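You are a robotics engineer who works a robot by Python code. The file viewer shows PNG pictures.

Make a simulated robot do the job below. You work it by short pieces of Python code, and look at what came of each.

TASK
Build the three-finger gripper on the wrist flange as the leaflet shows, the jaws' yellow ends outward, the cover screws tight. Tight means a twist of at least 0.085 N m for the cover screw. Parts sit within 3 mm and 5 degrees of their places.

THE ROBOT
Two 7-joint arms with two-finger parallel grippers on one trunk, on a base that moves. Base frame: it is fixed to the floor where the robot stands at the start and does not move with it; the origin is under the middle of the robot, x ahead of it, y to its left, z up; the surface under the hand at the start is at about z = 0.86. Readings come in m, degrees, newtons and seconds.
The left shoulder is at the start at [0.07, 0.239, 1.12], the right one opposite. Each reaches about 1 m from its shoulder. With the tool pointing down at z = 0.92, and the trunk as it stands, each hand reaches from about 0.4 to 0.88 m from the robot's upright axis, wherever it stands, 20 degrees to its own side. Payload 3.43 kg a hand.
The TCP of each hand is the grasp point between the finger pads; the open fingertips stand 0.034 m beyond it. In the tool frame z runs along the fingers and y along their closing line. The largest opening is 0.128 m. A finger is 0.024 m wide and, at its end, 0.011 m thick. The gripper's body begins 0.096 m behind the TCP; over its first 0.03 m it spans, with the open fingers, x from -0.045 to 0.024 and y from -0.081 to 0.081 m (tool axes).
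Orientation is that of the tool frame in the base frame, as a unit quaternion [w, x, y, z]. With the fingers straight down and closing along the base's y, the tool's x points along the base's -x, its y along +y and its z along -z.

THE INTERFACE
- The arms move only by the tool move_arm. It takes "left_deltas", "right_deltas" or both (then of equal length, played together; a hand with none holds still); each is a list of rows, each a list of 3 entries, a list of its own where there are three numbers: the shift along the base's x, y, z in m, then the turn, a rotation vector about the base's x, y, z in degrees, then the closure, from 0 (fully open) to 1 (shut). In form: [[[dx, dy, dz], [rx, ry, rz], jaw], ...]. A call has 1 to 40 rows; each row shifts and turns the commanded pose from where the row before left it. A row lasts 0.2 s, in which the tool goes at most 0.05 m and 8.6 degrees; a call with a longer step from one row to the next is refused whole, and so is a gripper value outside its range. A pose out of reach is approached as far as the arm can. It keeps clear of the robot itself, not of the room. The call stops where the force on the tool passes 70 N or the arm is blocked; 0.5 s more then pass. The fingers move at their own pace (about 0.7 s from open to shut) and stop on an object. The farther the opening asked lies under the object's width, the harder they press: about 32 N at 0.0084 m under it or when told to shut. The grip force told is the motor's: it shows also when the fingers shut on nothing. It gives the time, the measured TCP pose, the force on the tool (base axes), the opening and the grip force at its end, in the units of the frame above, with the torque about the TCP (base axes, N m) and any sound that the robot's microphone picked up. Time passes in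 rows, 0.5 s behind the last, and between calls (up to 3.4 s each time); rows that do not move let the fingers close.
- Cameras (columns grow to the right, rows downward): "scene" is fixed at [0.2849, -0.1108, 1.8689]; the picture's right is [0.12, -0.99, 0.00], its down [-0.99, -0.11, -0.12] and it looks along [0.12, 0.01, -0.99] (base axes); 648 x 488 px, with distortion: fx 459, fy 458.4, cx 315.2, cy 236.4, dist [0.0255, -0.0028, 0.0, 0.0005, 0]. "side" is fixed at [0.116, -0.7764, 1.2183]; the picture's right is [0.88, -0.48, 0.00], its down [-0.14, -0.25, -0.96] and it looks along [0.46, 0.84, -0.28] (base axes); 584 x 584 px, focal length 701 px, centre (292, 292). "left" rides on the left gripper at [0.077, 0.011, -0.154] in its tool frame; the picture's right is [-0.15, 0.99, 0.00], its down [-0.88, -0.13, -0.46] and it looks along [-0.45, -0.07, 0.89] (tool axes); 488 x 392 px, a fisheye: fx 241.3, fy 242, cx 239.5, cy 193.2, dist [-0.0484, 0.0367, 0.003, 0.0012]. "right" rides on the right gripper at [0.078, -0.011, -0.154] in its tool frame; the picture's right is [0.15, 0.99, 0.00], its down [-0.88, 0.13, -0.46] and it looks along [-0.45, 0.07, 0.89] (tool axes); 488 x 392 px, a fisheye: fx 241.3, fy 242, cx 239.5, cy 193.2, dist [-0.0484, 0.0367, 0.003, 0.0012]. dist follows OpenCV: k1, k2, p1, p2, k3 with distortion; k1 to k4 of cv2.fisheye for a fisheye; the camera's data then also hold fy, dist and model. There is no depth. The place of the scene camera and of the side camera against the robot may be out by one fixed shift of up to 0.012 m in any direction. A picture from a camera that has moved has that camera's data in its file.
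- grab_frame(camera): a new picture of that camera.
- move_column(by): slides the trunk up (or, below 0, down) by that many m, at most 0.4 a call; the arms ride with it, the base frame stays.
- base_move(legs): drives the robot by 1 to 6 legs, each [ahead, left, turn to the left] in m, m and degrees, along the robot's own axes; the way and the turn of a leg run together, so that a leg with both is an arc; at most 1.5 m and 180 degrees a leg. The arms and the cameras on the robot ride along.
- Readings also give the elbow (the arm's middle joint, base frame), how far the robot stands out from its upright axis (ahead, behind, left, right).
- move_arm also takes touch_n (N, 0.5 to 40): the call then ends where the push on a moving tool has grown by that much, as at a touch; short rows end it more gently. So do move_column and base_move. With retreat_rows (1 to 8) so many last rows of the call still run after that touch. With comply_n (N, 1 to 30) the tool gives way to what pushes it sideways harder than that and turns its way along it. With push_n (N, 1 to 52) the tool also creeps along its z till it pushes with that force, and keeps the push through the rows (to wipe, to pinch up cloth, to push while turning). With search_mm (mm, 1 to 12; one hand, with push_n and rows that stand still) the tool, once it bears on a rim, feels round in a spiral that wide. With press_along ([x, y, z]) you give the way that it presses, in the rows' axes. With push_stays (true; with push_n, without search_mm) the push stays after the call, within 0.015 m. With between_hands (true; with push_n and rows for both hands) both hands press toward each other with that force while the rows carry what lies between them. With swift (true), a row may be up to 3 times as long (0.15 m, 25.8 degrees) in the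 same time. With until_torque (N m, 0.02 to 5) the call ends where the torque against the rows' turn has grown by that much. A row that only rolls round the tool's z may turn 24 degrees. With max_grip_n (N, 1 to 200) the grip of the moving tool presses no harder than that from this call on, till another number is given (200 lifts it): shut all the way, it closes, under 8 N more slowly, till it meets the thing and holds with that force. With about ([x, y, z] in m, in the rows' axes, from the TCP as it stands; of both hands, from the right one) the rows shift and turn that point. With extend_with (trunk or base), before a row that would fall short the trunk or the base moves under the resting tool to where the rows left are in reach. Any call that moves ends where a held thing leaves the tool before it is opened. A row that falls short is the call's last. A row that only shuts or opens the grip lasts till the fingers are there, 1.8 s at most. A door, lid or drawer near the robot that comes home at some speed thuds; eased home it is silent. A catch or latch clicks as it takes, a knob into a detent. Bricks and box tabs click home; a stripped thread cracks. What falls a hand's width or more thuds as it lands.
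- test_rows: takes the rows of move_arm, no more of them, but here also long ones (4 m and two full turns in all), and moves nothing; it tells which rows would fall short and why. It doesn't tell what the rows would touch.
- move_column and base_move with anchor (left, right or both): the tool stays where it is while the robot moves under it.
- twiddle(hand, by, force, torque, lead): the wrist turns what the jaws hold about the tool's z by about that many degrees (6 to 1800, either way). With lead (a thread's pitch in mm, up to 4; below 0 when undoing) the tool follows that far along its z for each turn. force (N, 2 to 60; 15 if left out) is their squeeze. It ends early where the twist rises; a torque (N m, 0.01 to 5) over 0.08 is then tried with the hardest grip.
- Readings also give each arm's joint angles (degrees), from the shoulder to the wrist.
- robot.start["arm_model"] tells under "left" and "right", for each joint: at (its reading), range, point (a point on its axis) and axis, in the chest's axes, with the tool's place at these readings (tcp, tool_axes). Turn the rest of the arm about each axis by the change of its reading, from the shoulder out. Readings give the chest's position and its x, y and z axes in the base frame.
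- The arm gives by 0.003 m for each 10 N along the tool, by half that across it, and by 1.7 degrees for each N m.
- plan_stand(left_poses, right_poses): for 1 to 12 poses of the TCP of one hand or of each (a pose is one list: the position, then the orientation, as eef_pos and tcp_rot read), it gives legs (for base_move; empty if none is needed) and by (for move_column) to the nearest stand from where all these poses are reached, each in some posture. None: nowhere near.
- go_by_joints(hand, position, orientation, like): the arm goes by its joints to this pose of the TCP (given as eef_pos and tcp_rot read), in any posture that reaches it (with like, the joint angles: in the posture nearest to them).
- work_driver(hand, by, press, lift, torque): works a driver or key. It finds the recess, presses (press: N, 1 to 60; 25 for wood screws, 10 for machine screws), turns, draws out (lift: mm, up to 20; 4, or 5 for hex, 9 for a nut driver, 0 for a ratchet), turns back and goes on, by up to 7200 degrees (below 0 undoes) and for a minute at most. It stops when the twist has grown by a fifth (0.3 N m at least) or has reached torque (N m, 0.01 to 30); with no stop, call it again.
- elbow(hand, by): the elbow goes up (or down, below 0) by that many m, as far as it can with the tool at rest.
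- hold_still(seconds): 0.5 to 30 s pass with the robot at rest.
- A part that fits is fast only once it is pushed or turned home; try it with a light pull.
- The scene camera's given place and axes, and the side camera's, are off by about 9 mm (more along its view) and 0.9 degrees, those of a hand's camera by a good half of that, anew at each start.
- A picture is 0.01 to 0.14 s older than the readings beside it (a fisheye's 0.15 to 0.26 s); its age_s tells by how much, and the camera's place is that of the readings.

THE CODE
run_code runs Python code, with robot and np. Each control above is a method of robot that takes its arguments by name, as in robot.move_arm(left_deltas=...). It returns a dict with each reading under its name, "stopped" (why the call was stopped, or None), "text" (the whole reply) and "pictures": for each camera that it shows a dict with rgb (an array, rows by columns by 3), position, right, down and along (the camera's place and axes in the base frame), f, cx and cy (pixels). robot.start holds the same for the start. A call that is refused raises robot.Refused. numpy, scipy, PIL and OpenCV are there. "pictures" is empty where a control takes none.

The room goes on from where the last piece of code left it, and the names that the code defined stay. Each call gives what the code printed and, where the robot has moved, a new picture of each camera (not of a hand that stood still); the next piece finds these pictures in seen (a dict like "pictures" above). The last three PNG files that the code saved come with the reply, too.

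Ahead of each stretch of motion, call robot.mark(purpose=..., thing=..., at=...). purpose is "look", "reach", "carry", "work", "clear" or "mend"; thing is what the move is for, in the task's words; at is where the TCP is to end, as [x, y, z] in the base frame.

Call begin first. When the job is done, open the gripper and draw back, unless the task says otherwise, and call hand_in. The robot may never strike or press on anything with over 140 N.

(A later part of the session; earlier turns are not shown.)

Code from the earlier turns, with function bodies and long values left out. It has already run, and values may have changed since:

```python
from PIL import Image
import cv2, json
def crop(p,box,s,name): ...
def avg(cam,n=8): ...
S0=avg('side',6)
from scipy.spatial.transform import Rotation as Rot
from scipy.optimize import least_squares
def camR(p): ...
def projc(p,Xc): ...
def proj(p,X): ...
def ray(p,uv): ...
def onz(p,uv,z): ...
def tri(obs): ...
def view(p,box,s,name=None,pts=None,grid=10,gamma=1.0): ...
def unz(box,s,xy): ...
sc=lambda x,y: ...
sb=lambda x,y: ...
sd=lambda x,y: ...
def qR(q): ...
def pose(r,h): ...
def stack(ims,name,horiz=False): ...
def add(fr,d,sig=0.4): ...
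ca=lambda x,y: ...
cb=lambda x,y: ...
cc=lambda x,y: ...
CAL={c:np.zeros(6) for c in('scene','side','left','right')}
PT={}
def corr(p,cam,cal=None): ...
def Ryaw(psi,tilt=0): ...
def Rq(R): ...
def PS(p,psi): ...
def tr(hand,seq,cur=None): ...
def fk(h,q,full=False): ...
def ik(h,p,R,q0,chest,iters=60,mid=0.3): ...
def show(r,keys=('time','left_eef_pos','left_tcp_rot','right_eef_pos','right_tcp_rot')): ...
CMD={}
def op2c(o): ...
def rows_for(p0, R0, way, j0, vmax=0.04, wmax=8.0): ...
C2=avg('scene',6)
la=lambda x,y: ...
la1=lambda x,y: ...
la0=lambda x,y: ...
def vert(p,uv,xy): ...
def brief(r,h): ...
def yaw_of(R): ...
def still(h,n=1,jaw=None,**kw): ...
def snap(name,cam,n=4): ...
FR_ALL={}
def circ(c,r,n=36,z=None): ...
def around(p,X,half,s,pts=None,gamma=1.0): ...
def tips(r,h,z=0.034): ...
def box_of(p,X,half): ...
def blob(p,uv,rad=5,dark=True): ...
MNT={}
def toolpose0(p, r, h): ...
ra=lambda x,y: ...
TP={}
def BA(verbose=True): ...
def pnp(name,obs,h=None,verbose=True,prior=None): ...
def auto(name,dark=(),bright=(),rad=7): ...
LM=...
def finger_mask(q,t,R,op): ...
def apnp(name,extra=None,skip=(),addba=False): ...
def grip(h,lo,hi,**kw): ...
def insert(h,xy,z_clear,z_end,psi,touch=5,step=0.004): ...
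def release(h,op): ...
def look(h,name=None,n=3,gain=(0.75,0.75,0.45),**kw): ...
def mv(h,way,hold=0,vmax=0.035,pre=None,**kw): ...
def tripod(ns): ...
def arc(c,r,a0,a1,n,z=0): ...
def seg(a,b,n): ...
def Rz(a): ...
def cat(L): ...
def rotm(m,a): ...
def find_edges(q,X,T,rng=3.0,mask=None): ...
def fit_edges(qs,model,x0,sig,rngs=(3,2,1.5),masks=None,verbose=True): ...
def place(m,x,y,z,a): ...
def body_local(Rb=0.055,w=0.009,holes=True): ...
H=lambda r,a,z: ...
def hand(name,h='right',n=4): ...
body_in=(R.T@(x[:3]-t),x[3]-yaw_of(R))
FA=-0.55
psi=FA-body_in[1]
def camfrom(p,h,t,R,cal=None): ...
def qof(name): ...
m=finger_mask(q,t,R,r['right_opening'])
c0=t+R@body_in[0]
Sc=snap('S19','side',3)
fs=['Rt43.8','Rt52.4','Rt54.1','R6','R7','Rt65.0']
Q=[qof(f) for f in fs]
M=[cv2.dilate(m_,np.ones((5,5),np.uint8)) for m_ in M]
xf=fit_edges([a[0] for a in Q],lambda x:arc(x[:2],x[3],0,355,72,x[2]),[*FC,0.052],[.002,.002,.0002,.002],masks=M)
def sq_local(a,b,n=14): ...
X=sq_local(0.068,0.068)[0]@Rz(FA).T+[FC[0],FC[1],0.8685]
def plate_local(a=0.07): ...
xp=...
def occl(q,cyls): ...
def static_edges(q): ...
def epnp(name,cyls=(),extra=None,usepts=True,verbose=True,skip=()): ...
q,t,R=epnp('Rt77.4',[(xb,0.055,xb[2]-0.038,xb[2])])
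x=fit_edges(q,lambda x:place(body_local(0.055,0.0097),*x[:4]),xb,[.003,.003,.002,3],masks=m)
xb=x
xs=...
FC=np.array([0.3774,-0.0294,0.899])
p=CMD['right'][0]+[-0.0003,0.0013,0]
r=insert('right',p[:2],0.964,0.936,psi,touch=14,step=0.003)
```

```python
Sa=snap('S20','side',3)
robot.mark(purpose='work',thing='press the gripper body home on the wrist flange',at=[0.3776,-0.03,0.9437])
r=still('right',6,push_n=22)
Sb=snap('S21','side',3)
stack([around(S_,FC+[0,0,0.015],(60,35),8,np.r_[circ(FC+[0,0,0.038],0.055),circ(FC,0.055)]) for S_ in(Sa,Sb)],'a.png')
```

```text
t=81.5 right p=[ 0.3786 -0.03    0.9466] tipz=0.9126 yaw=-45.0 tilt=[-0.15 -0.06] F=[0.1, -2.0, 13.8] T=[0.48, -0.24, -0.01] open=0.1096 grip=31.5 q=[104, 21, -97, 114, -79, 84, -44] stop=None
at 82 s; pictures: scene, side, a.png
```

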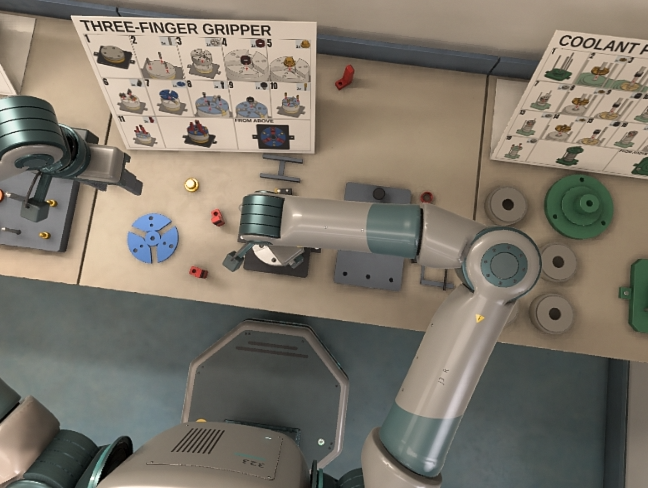

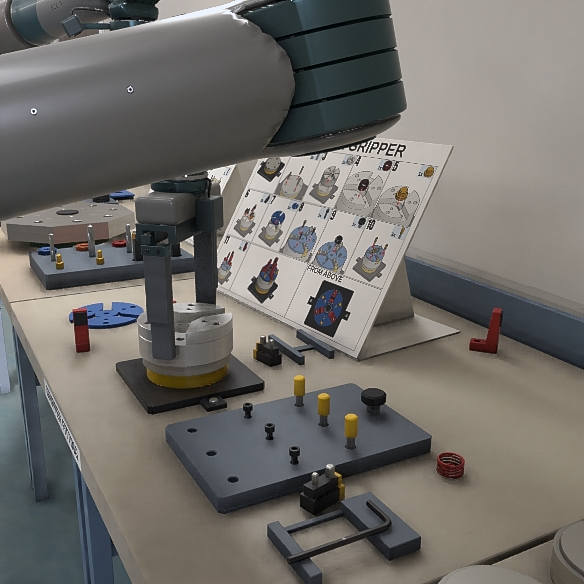

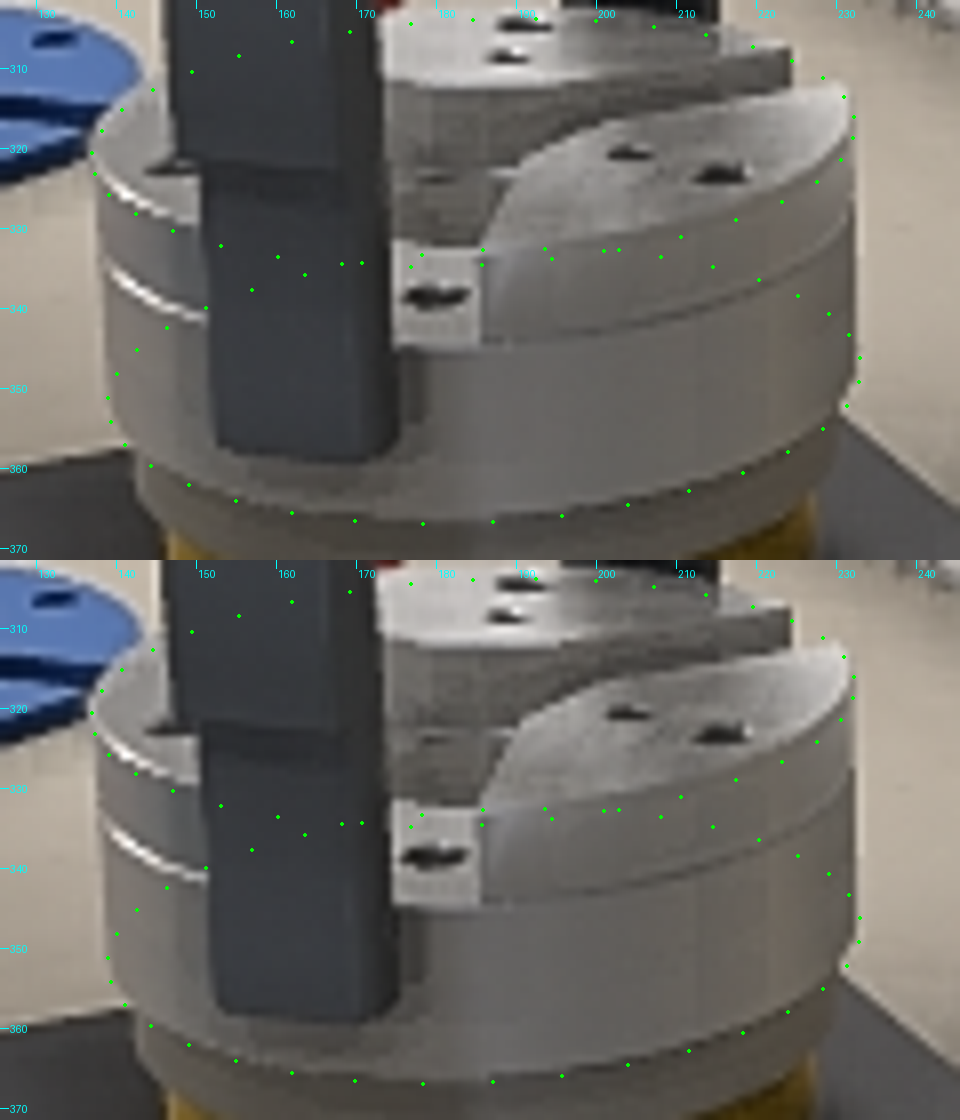

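```python
snap('Rb4','right',4); q,t,R=epnp('Rb4',[(FC,0.056,0.899,0.94)]); m=finger_mask(q,t,R,0.11)
x=fit_edges(q,lambda x:place(body_local(0.055,0.0097),*x[:4]),[FC[0],FC[1],0.938,FA],[.003,.003,.002,3],masks=m); print('body-flange',x[:3]-FC,x[3]-FA,'in tool',R.T@(x[:3]-t))
Sh=qof('S19')[0]
for S_,c0 in((Sh,xb),(Sb,x)):
    zt=fit_edges(S_,lambda z:arc(c0[:2],0.055,-95,-35,20,z[0]),[c0[2]],[.002],rngs=(2.5,1.5))
    zb=fit_edges(S_,lambda z:arc(c0[:2],0.055,-140,-50,25,z[0]),[c0[2]-0.038],[.002],rngs=(2.5,1.5))
print('flange top by side', fit_edges(qof('S18')[0],lambda z:arc(FC[:2],0.052,-140,-50,25,z[0]),[0.899],[.002],rngs=(2.5,1.5)))
print('body on table', fit_edges(qof('S18')[0],lambda z:arc((0.6449,-0.1838),0.055,-160,-85,25,z[0]),[0.899],[.002],rngs=(2.5,1.5)),fit_edges(qof('S18')[0],lambda z:arc((0.6449,-0.1838),0.055,-160,-85,25,z[0]),[0.861],[.002],rngs=(2.5,1.5)))
stack([around(Sb,FC+[0.04,-0.02,0.0],(25,22),14),around(Sb,FC+[-0.045,0.0,0.0],(25,22),14)],'a.png',True)
```

```text
Rb4 tcp [ 0.3772 -0.0296  0.9459] yaw -45.01 vs reading [-0.2  0.2 -0.3] vs cmd [-0.3  0.7 -1. ] edges 31 pts 4 med 0.06
fit [ 0.3771 -0.0291  0.9394 -0.5819] n 105 med res px 0.15
body-flange [-0.0003  0.0003  0.0404] -0.031870557261049814 in tool [0.0004 0.0003 0.0066]
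fit [0.9625] n 17 med res px 0.22
fit [0.9226] n 23 med res px 0.21
fit [0.9396] n 18 med res px 0.14
fit [0.9] n 25 med res px 0.09
fit [0.8988] n 25 med res px 0.13
flange top by side [0.8988]
fit [0.899] n 25 med res px 0.41
fit [0.8594] n 21 med res px 0.09
body on table [0.899] [0.8594]
at 82 s; pictures: a.png
```

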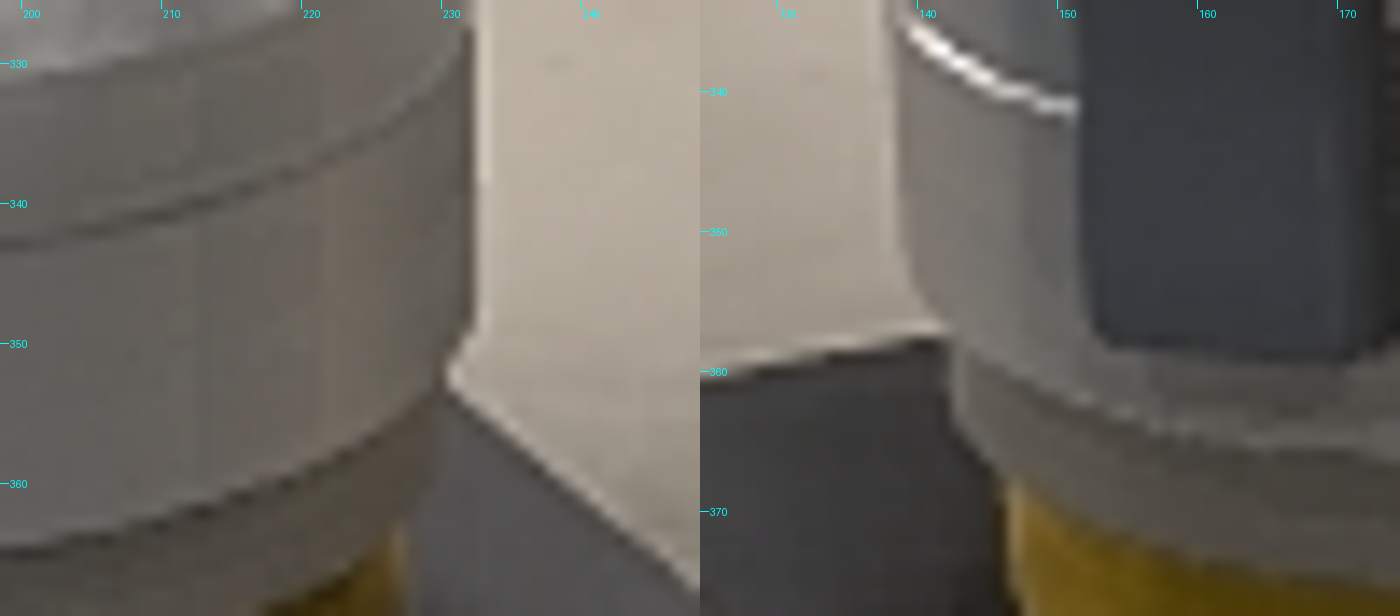

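```python
ZT=0.8595; BT=0.9392; BC=np.array([0.3772,-0.0292,BT]); BA_=-0.58
q,t,R=qof('Rb4'); xb=x
# bore rim and floor
a0=yaw_of(R)
rim=fit_edges(q,lambda y:arc(xb[:2],y[0],a0-110,a0+110,30,xb[2]-y[1]),[0.015,0.014],[.002,.002])
flo=fit_edges(q,lambda y:arc(xb[:2],y[0],a0-100,a0+100,30,xb[2]-y[1]),[0.0148,0.030],[.0005,.003])
pts=np.r_[circ((xb[0],xb[1],xb[2]-rim[1]),rim[0]),circ((xb[0],xb[1],xb[2]-flo[1]),flo[0])]
S_=qof('S18')[0]
sp=PT['spring']; pi_=PT['piston']
ims=[around(q,xb[:3],35,8,pts),around(S_,sp-[0,0,.008],20,14,np.r_[circ(sp,0.0125,16),circ(sp,0.0125,16,ZT)]),around(qof('Rb1')[0],sp,20,14,np.r_[circ(sp,0.0125,16)])]
stack(ims,'a.png',True)
S_=corr(S0,'side'); L_=qof('L2')[0]
ims=[around(S_,pi_-[0,0,.01],16,18,np.r_[circ(pi_,0.0095,16),circ(pi_,0.014,16,ZT),circ(pi_,0.014,16,ZT+0.006)]),around(q,pi_,20,14,np.r_[circ(pi_,0.0095,16),circ(pi_,0.014,16,ZT)])]
stack(ims,'b.png',True); print(sp,pi_)
```

```text
fit [0.0144 0.0127] n 23 med res px 0.19
fit [0.0163 0.0324] n 24 med res px 0.15
[ 0.5139 -0.3393  0.8746] [0.4799 0.1799 0.8789]
at 82 s; pictures: a.png, b.png
```

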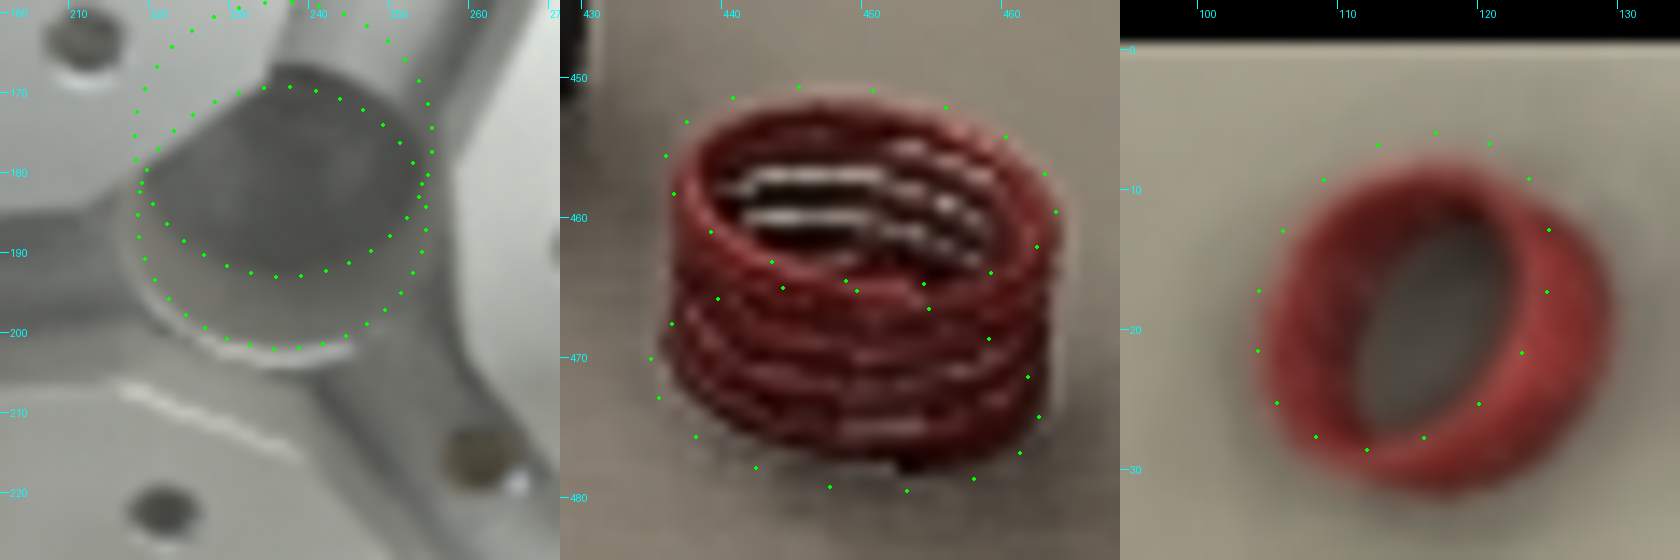

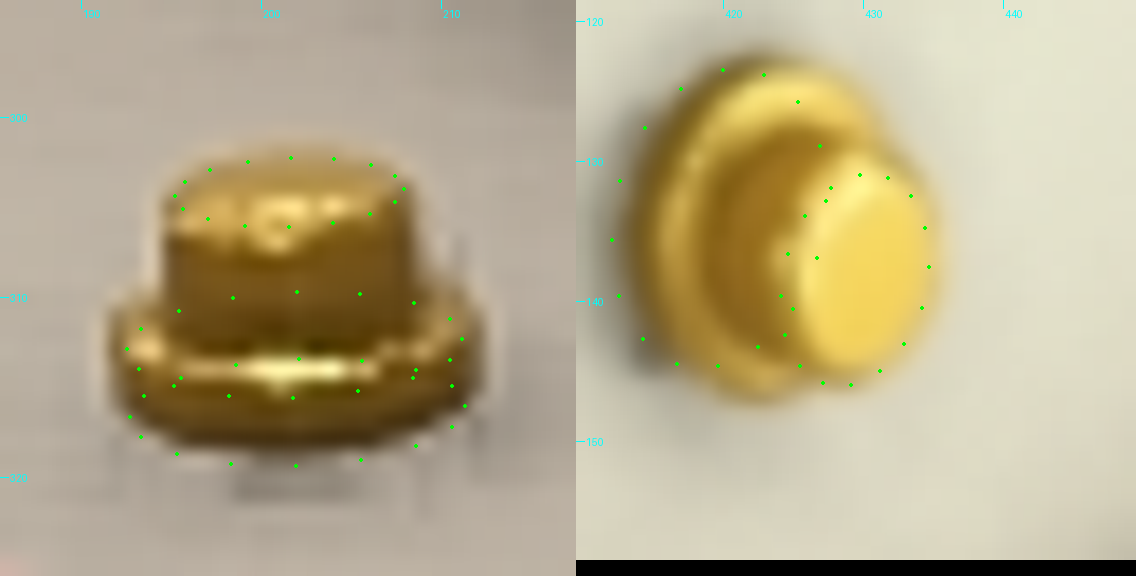

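```python
robot.mark(purpose='clear',thing='gripper body',at=[0.3774,-0.03,0.985])
CMD['right'][0]=np.array([0.3774,-0.0298,0.9459-0.0075])
p=CMD['right'][0].copy()
r=mv('right',[(p+[0,0,0.006],psi,None),(p+[0,0,0.006],psi,0.0)])
sp=np.array([0.5139,-0.3393,0.874])
robot.mark(purpose='reach',thing='spring',at=[0.514,-0.339,0.903])
r=mv('right',[((p[0],p[1],0.985),psi,None,0.025),((0.39,-0.07,1.0),psi+8,op2c(0.11)),((0.49,-0.29,0.98),-5,op2c(0.045)),((sp[0],sp[1],0.945),0,op2c(0.036)),((sp[0],sp[1],0.92),0,None,0.02)],hold=1)
q,t,R=look('right',n=4); m=finger_mask(q,t,R,r['right_opening'])
xs=fit_edges(q,lambda x:cat([arc(x[:2],0.012,-80,80,20,x[2]),arc(x[:2],0.012,110,250,16,ZT+0.001)]),sp,[.002,.002,.0007],masks=m); print(R.T@(xs-t))
Sc=snap('S22','side',3)
stack([around(q,xs,30,10,np.r_[circ(xs,0.012,20),circ(xs,0.012,20,ZT)]),around(Sc,FC+[0,0,0.02],(60,37),8,circ(BC,0.055))],'a.png',True)
```

```text
t=82.3 right p=[ 0.3766 -0.0313  0.9442] tipz=0.9102 yaw=-45.0 tilt=[-0.04 -0.11] F=[-0.2, 0.9, 0.6] T=[0.01, -0.02, -0.01] open=0.1277 grip=0.1 q=[104, 22, -97, 114, -79, 83, -44] stop=None
   meas-cmd mm [-0.8 -1.5 -0.2]
t=86.6 right p=[ 0.5125 -0.3415  0.92  ] tipz=0.8860 yaw=-0.2 tilt=[0.11 0.11] F=[0.4, 0.0, 0.2] T=[-0.04, -0.03, -0.02] open=0.0356 grip=0.1 q=[97, 50, -95, 94, -86, 90, -136] stop=None
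   meas-cmd mm [-1.4 -2.2  0. ]
Rt86.6 true tcp [ 0.5131 -0.3418  0.9195] yaw -0.24 vs cmd mm [-0.8 -2.5 -0.5] res {'tabR': [0.0, 0.2], 'th1': [-0.1, -0.2]}
fit [ 0.5158 -0.3396  0.8721] n 34 med res px 0.13
[-0.0028  0.002   0.0474]
at 87 s; pictures: scene, right, side, a.png
```

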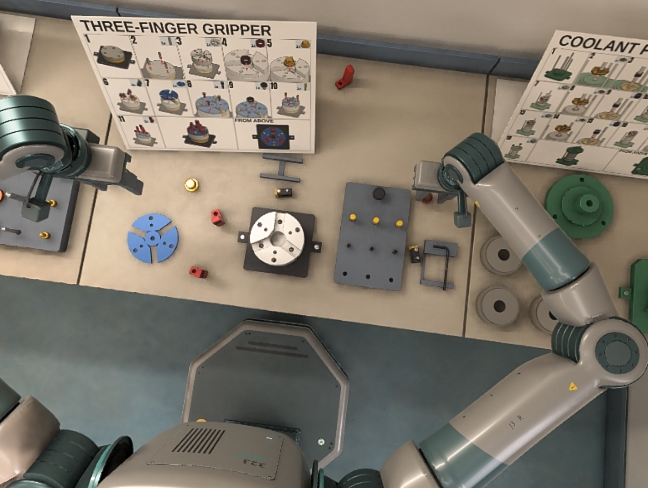

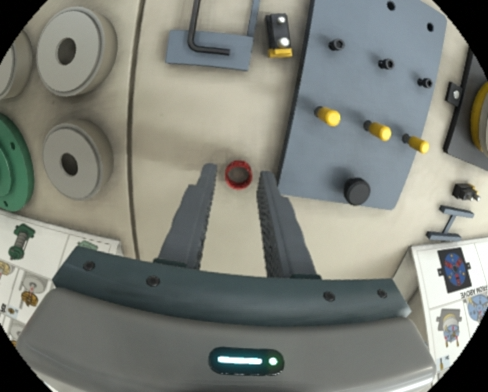

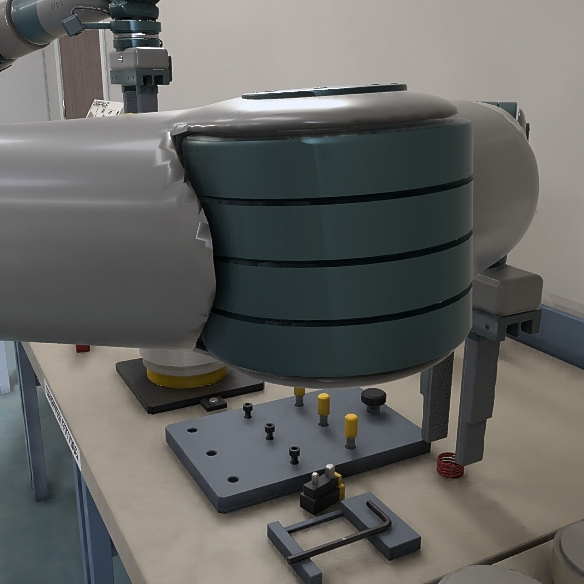

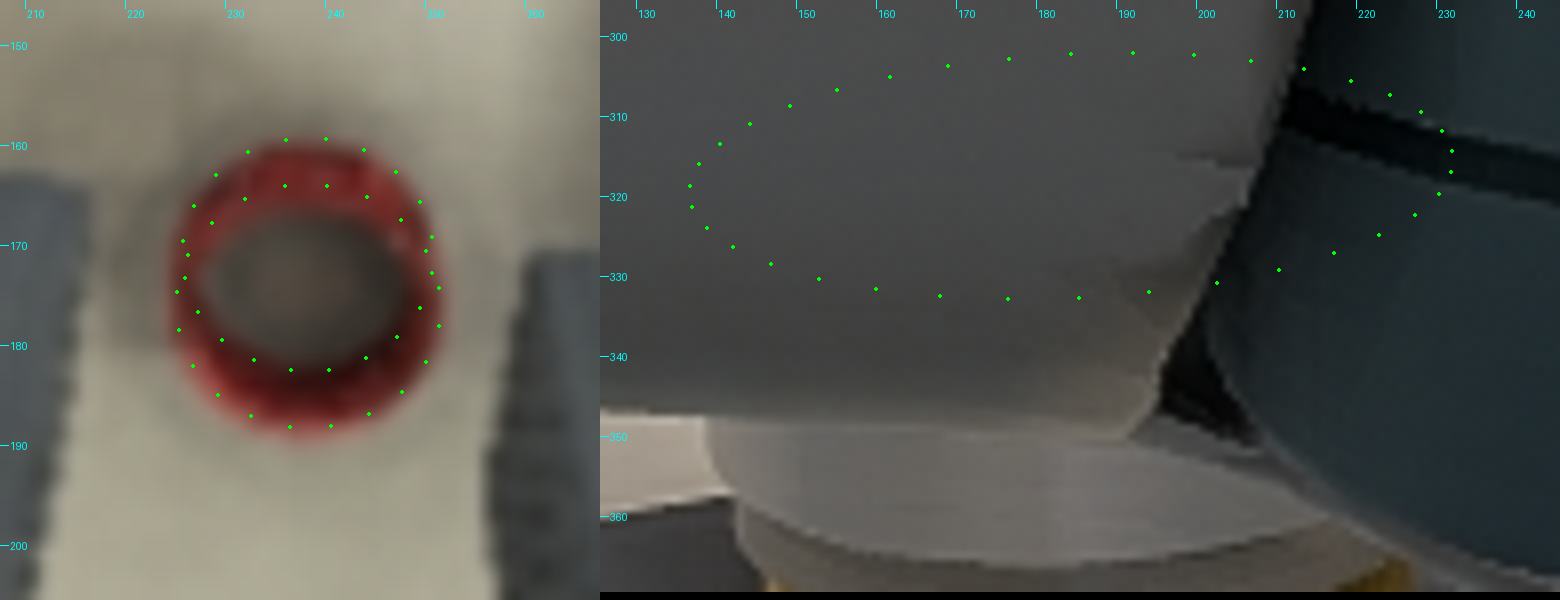

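```python
sp=np.array([0.5152,-0.3396,0.8735])
r=mv('right',[((sp[0],sp[1],0.9025),0,None,0.01)])
q,t,R=look('right',n=3); print(R.T@(sp-t))
Sc=snap('S23','side',3)
stack([around(q,sp,30,10,np.r_[circ(sp,0.0125,20),circ(sp,0.0125,20,ZT)]),around(Sc,sp,(35,30),10,np.r_[circ(sp,0.0125,20),tips(r,'right')])],'a.png',True)
```

```text
t=87.5 right p=[ 0.5166 -0.3395  0.9035] tipz=0.8695 yaw=-0.2 tilt=[0.11 0.11] F=[0.5, -0.3, 0.3] T=[0.0, 0.0, 0.03] open=0.0356 grip=0.1 q=[95, 50, -95, 94, -87, 88, -136] stop=None
   meas-cmd mm [1.4 0.1 1. ]
Rt87.5 true tcp [ 0.5161 -0.3386  0.9048] yaw -0.17 vs cmd mm [0.9 1.  2.3] res {'tabR': [0.1, 0.2], 'th1': [-0.0, -0.3]}
[ 0.0008 -0.0011  0.0313]
at 87 s; pictures: scene, right, side, a.png
```

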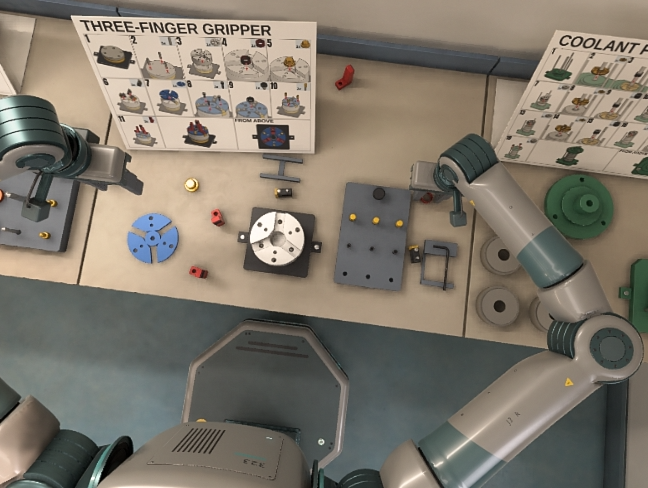

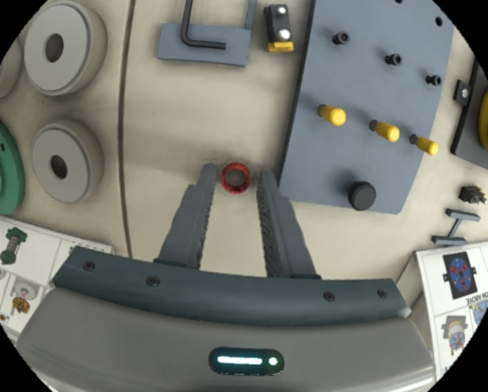

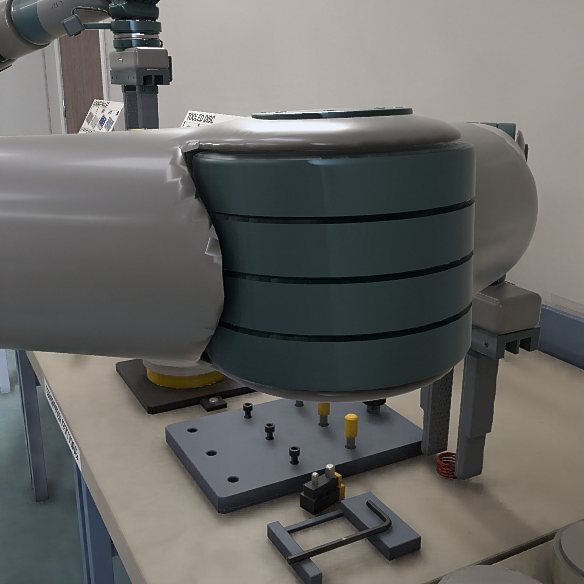

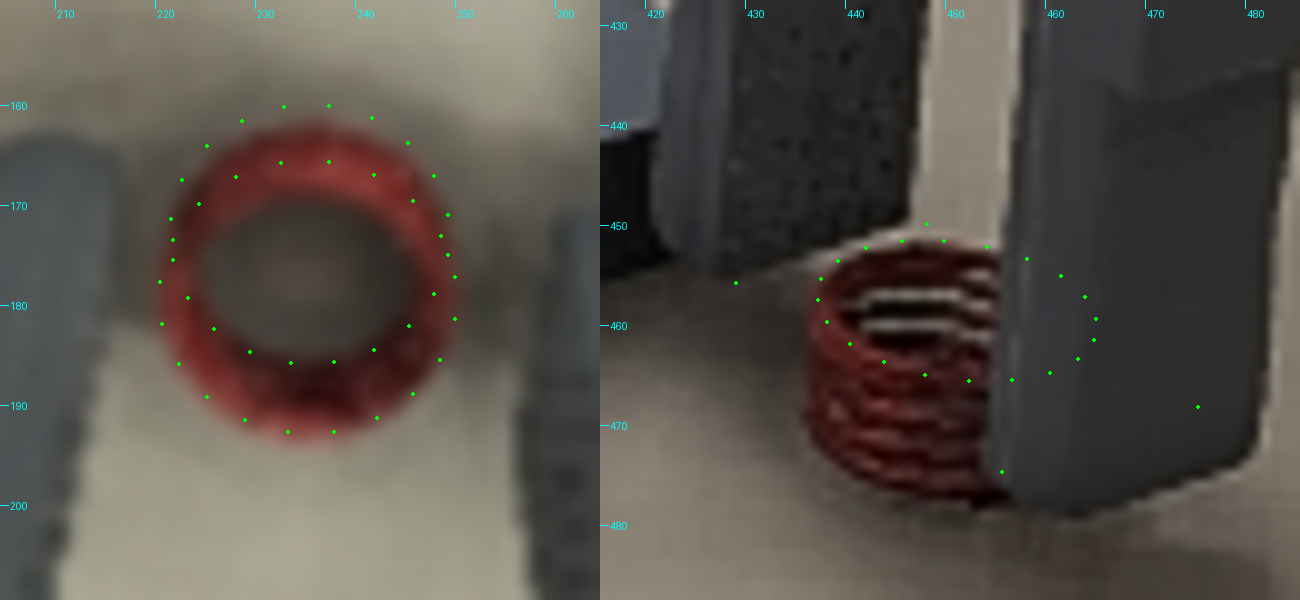

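```python
p=CMD['right'][0]+[0,-0.0004,-0.0013]
r=mv('right',[(p,0,None)])
r=grip('right',0.018,0.027,max_grip_n=14)
robot.mark(purpose='carry',thing='spring into the bore of the gripper body',at=[0.3772,-0.0292,0.975])
r=mv('right',[(p+[0,0,0.025],0,None,0.015),(p+[-0.012,0.025,0.07],0,None),((0.45,-0.2,1.0),0,None),((BC[0]+0.01,BC[1]-0.03,1.0),0,None),((BC[0],BC[1]-0.001,0.988),0,None,0.02)],hold=1)
name='Rs1'; snap(name,'right',4)
def body_edges(): return place(body_local(0.055,0.0097),BC[0],BC[1],BT,BA_)
q,t,R=epnp(name,[(FC,0.056,0.899,0.94)],extra=body_edges())
Sc=snap('S24','side',3)
cs=t+R@np.array([0,0,0.029])
stack([around(q,cs,(50,35),8,np.r_[circ(cs,0.0125,20),circ(cs-[0,0,0.014],0.0125,20),body_edges()[0]]),around(Sc,cs-[0,0,.01],(35,28),10,np.r_[circ(cs-[0,0,0.014],0.0125,20),tips(r,'right')])],'a.png',True)
```

```text
t=88.0 right p=[ 0.5162 -0.3397  0.9007] tipz=0.8667 yaw=-0.2 tilt=[0.11 0.11] F=[0.9, 0.0, 0.1] T=[-0.02, 0.02, 0.02] open=0.0356 grip=0.0 q=[95, 50, -95, 94, -87, 88, -136] stop=None
   meas-cmd mm [ 0.3 -0.4 -1.5]
t=89.0 right p=[ 0.5162 -0.3398  0.9003] tipz=0.8663 yaw=-0.2 tilt=[0.23 0.23] F=[-1.4, 0.4, 0.6] T=[0.01, -0.01, 0.03] open=0.0239 grip=12.1 q=[95, 50, -95, 94, -87, 88, -136] stop=None
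t=92.5 right p=[ 0.3768 -0.0295  0.9854] tipz=0.9514 yaw=-0.2 tilt=[0.12 0.23] F=[0.3, 0.4, 0.0] T=[0.0, -0.02, 0.01] open=0.0239 grip=11.4 q=[104, 22, -91, 113, -76, 89, -89] stop=None
   meas-cmd mm [-0.4  0.7 -2.6]
Rs1 tcp [ 0.3763 -0.0288  0.9857] yaw -0.26 vs reading [-0.3 -0.2 -0.1] vs cmd [-0.9  1.4 -2.3] edges 110 pts 7 med 0.23
at 93 s; pictures: scene, right, side, a.png
```

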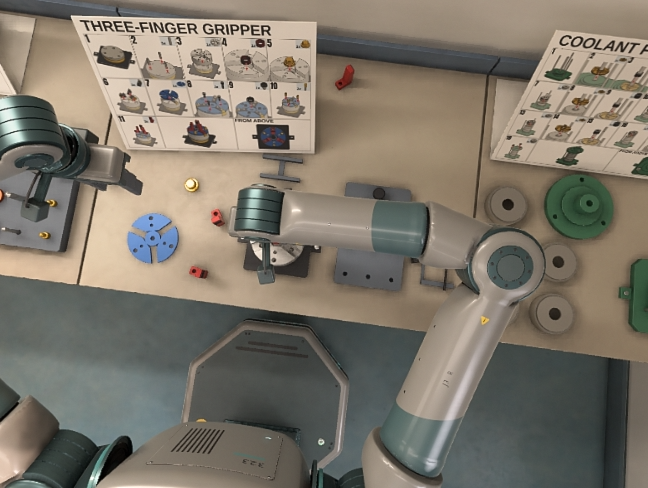

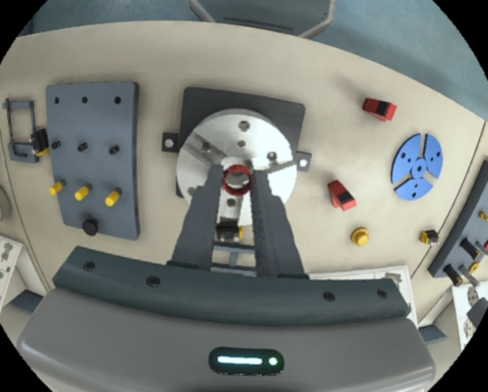

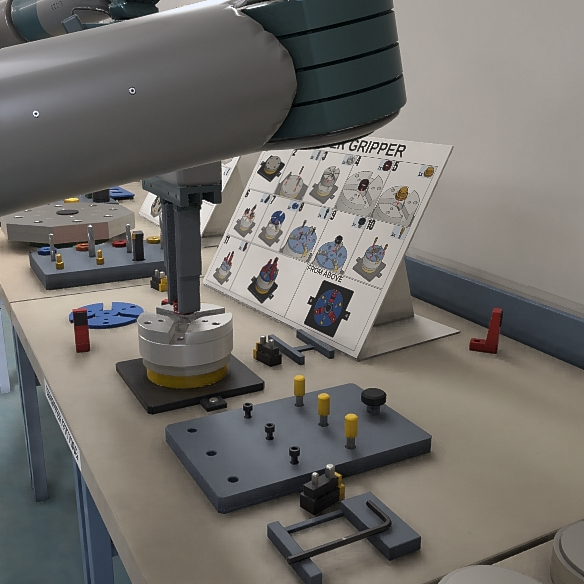

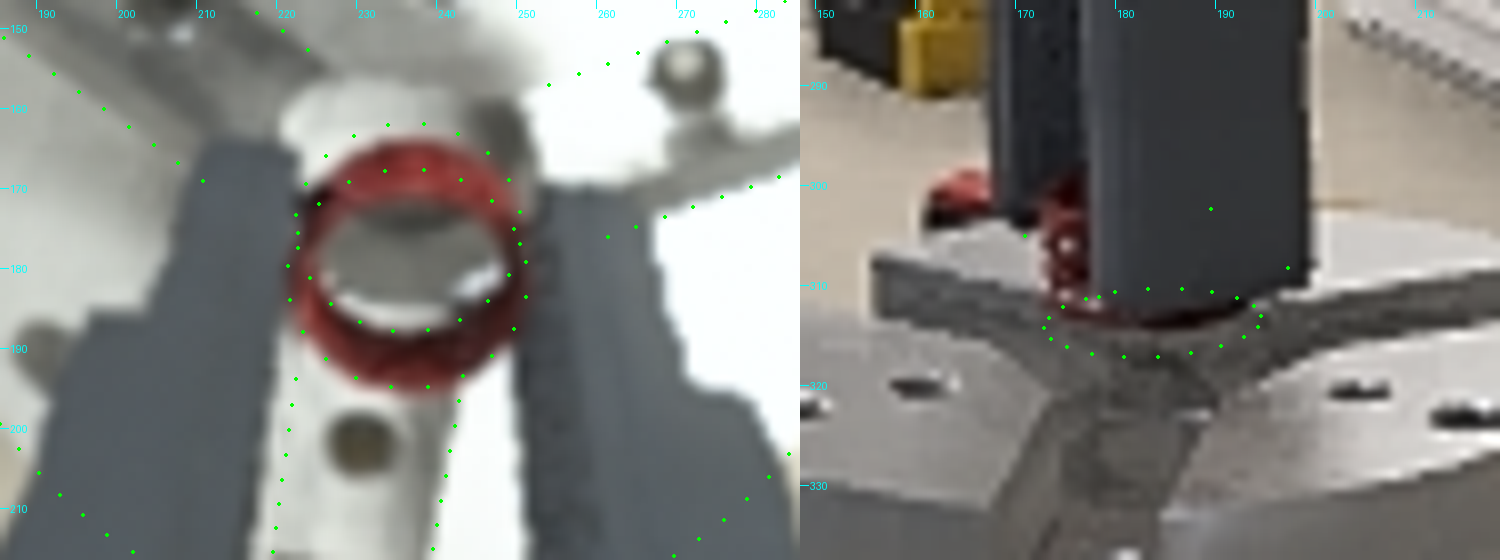

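```python
CMD['right'][0]+=np.array([.75,.75,.45])*(t-CMD['right'][0])
r=mv('right',[((BC[0]-0.0003,BC[1],0.979),0,None),((BC[0]-0.0003,BC[1],0.970),0,None,0.003)],touch_n=3)
snap('Rs2','right',3); q,t,R=epnp('Rs2',[(FC,0.056,0.899,0.94)],extra=body_edges()); print('bore in tool',R.T@(BC-t))
around(q,BC,(50,35),8,np.r_[circ(BC-[0,0,0.014],0.0155,20),body_edges()[0]]).save('a.png')
```

```text
t=94.0 right p=[ 0.3771 -0.0287  0.9737] tipz=0.9397 yaw=-0.2 tilt=[0.12 0.23] F=[0.8, 0.3, 0.5] T=[0.02, -0.01, -0.02] open=0.0239 grip=12.1 q=[103, 22, -91, 113, -78, 88, -89] stop=stopped in row 4 (right hand): the force on the tool changed by as much as was asked; the commanded pose now lies on the row's line, as far along as the tool got
   stopped in row 4 (right hand): the force on the tool changed by as much as was asked; the commanded pose now lies on the row's line, as far along as the tool got
   meas-cmd mm [0.2 0.5 3.7]
Rs2 tcp [ 0.3766 -0.0288  0.9743] yaw -0.25 vs reading [-0.4 -0.6  0.1] vs cmd [-0.3  0.4  0.6] edges 109 pts 8 med 0.21
bore in tool [-0.0007 -0.0005  0.0351]
at 94 s; pictures: scene, right, side, a.png
```

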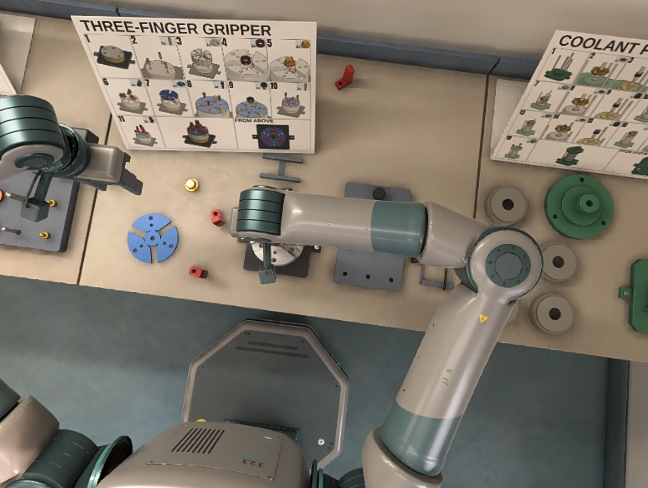

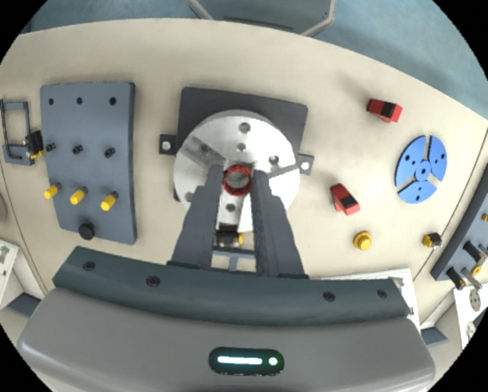

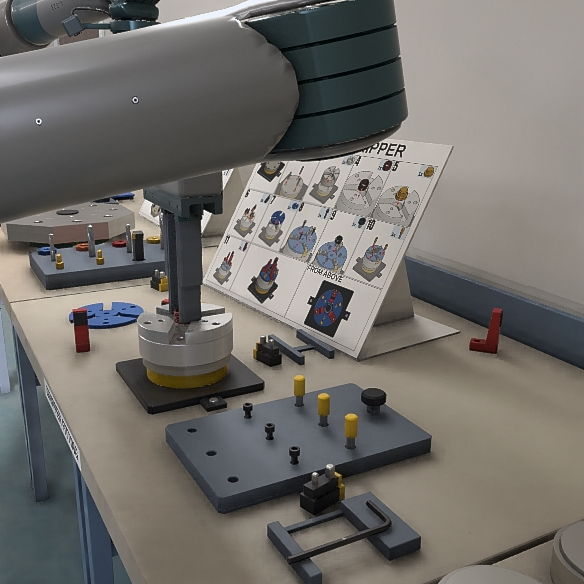

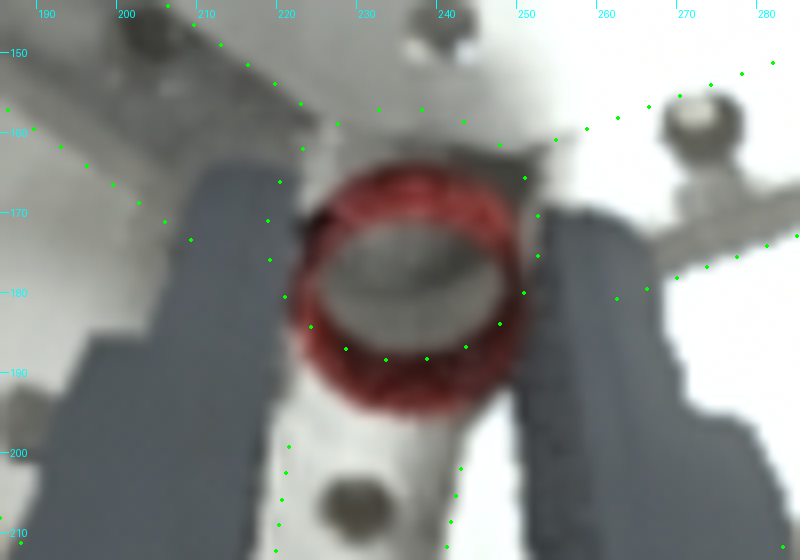

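```python
robot.mark(purpose='clear',thing='spring',at=[0.377,-0.029,0.974])
r=still('right',1,jaw=op2c(0.034),max_grip_n=200)
snap('Rs3','right',4); q,t,R=epnp('Rs3',[(FC,0.056,0.899,0.94)],extra=body_edges())
im=around(q,BC,(35,30),10,np.r_[circ(BC-[0,0,0.020],0.0125,20)])
# jaw pictures for planning
jB=(PT['jB_big']+PT['jB_sm'])/2
S_=corr(S0,'side')
stack([im,around(qof('Rt86.6')[0],jB-[0,0,0.012],(25,30),10,gamma=0.6)],'a.png',True)
stack([around(S_,jB-[0,0,0.014],(30,30),12,gamma=0.55),around(S_,(PT['jA_big']+PT['jA_sm'])/2-[0,0,0.014],(22,22),16,gamma=0.55)],'b.png',True)
print({n:PT[n] for n in PT if n[0]=='j'})
```

```text
t=95.1 right p=[ 0.3773 -0.0292  0.9742] tipz=0.9402 yaw=-0.2 tilt=[0.12 0.23] F=[0.8, -0.1, 0.3] T=[-0.03, -0.03, 0.01] open=0.0339 grip=0.1 q=[103, 22, -91, 113, -78, 88, -89] stop=None
Rs3 tcp [ 0.3759 -0.0295  0.9746] yaw -0.26 vs reading [-0.8 -0.5  0.4] vs cmd [-1.  -0.3  0.9] edges 118 pts 8 med 0.24
{'jA_big': array([ 0.4846, -0.0152,  0.8919]), 'jA_sm': array([ 0.4878, -0.0329,  0.8919]), 'jB_big': array([ 0.3943, -0.3227,  0.892 ]), 'jB_sm': array([ 0.377 , -0.3271,  0.8919]), 'jC_big': array([0.4721, 0.339 , 0.8919]), 'jC_sm': array([0.468 , 0.356 , 0.8919])}
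at 95 s; pictures: scene, right, side, a.png, b.png
```

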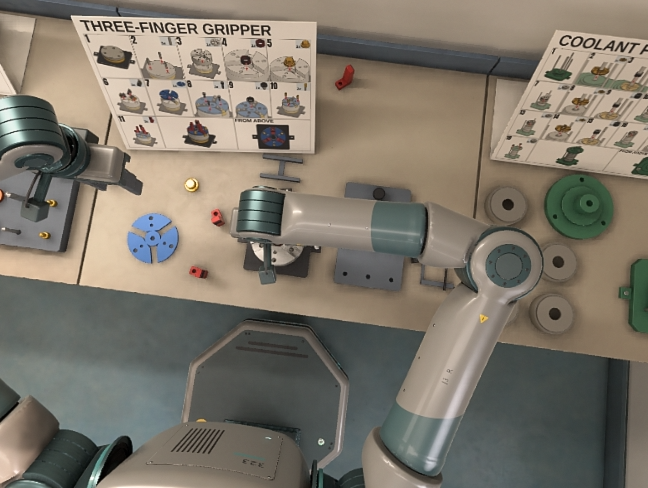

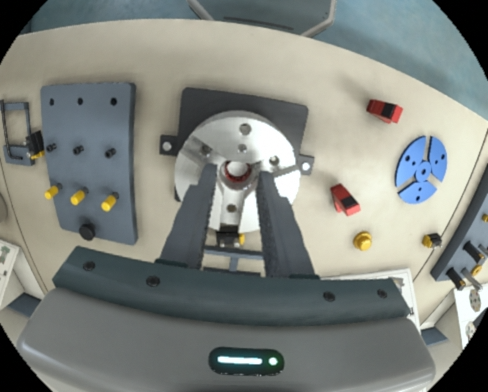

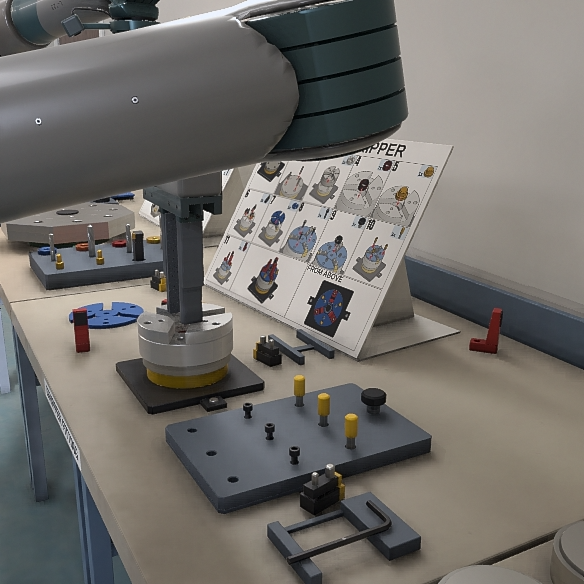

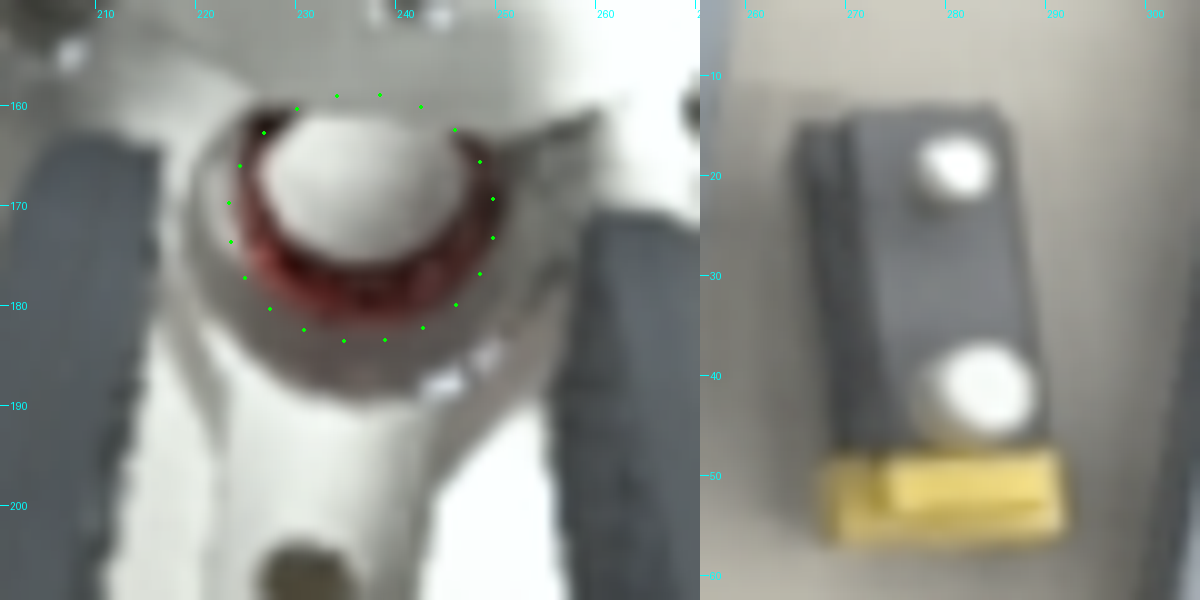

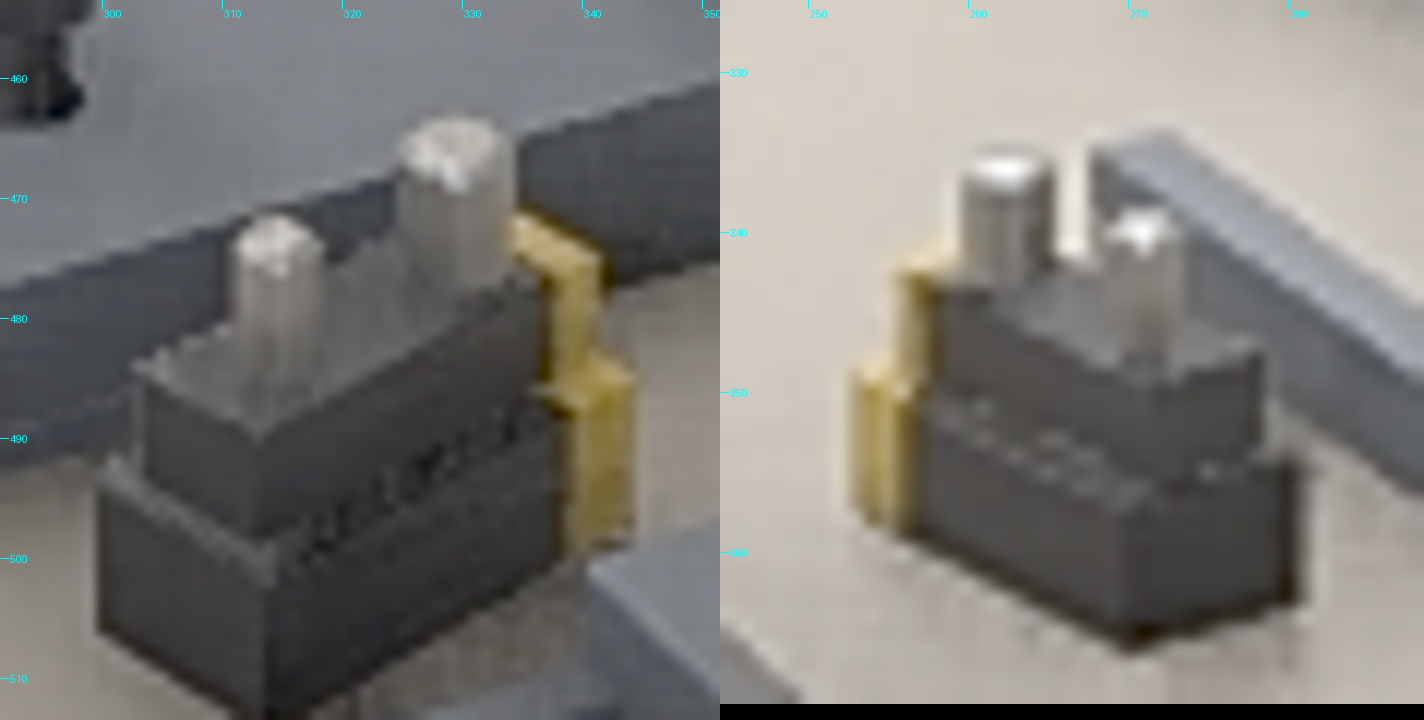

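```python
BRc=np.array([0.5863,-0.0818,0.8632]); TRc=np.array([0.736,-0.0645,1.1243]); BLc=np.array([0.5441,0.3368,0.8618])
eu=(BRc-BLc); eu/=np.linalg.norm(eu); ev=TRc-BRc; ev-=eu*(ev@eu); ev/=np.linalg.norm(ev)
def leaf(q,u0,u1,v0,v1,res=0.0002):
    U,V=np.meshgrid(np.arange(u0,u1,res),np.arange(v1,v0,-res)); X=BLc+U.reshape(-1,1)*eu+V.reshape(-1,1)*ev
    uv=proj(q,X).astype(np.float32).reshape(U.shape+(2,))
    return cv2.remap(q['rgb'],uv[...,0],uv[...,1],cv2.INTER_LANCZOS4)
QS=[qof('S18')[0],corr(C2,'scene'),qof('Rb1')[0],qof('Rb2')[0],qof('Rt77.4')[0],qof('Rb4')[0]]
ims=[Image.fromarray(leaf(q_,0.28,0.385,0.003,0.095,0.00022)) for q_ in QS]
stack([stack(ims[:3],None,True),stack(ims[3:],None,True)],'a.png')
ims=[Image.fromarray(leaf(q_,0.0,0.42,0.0,0.19,0.0003)) for q_ in QS[:2]]
stack(ims,'b.png')
```

```text
at 95 s; pictures: a.png, b.png
```

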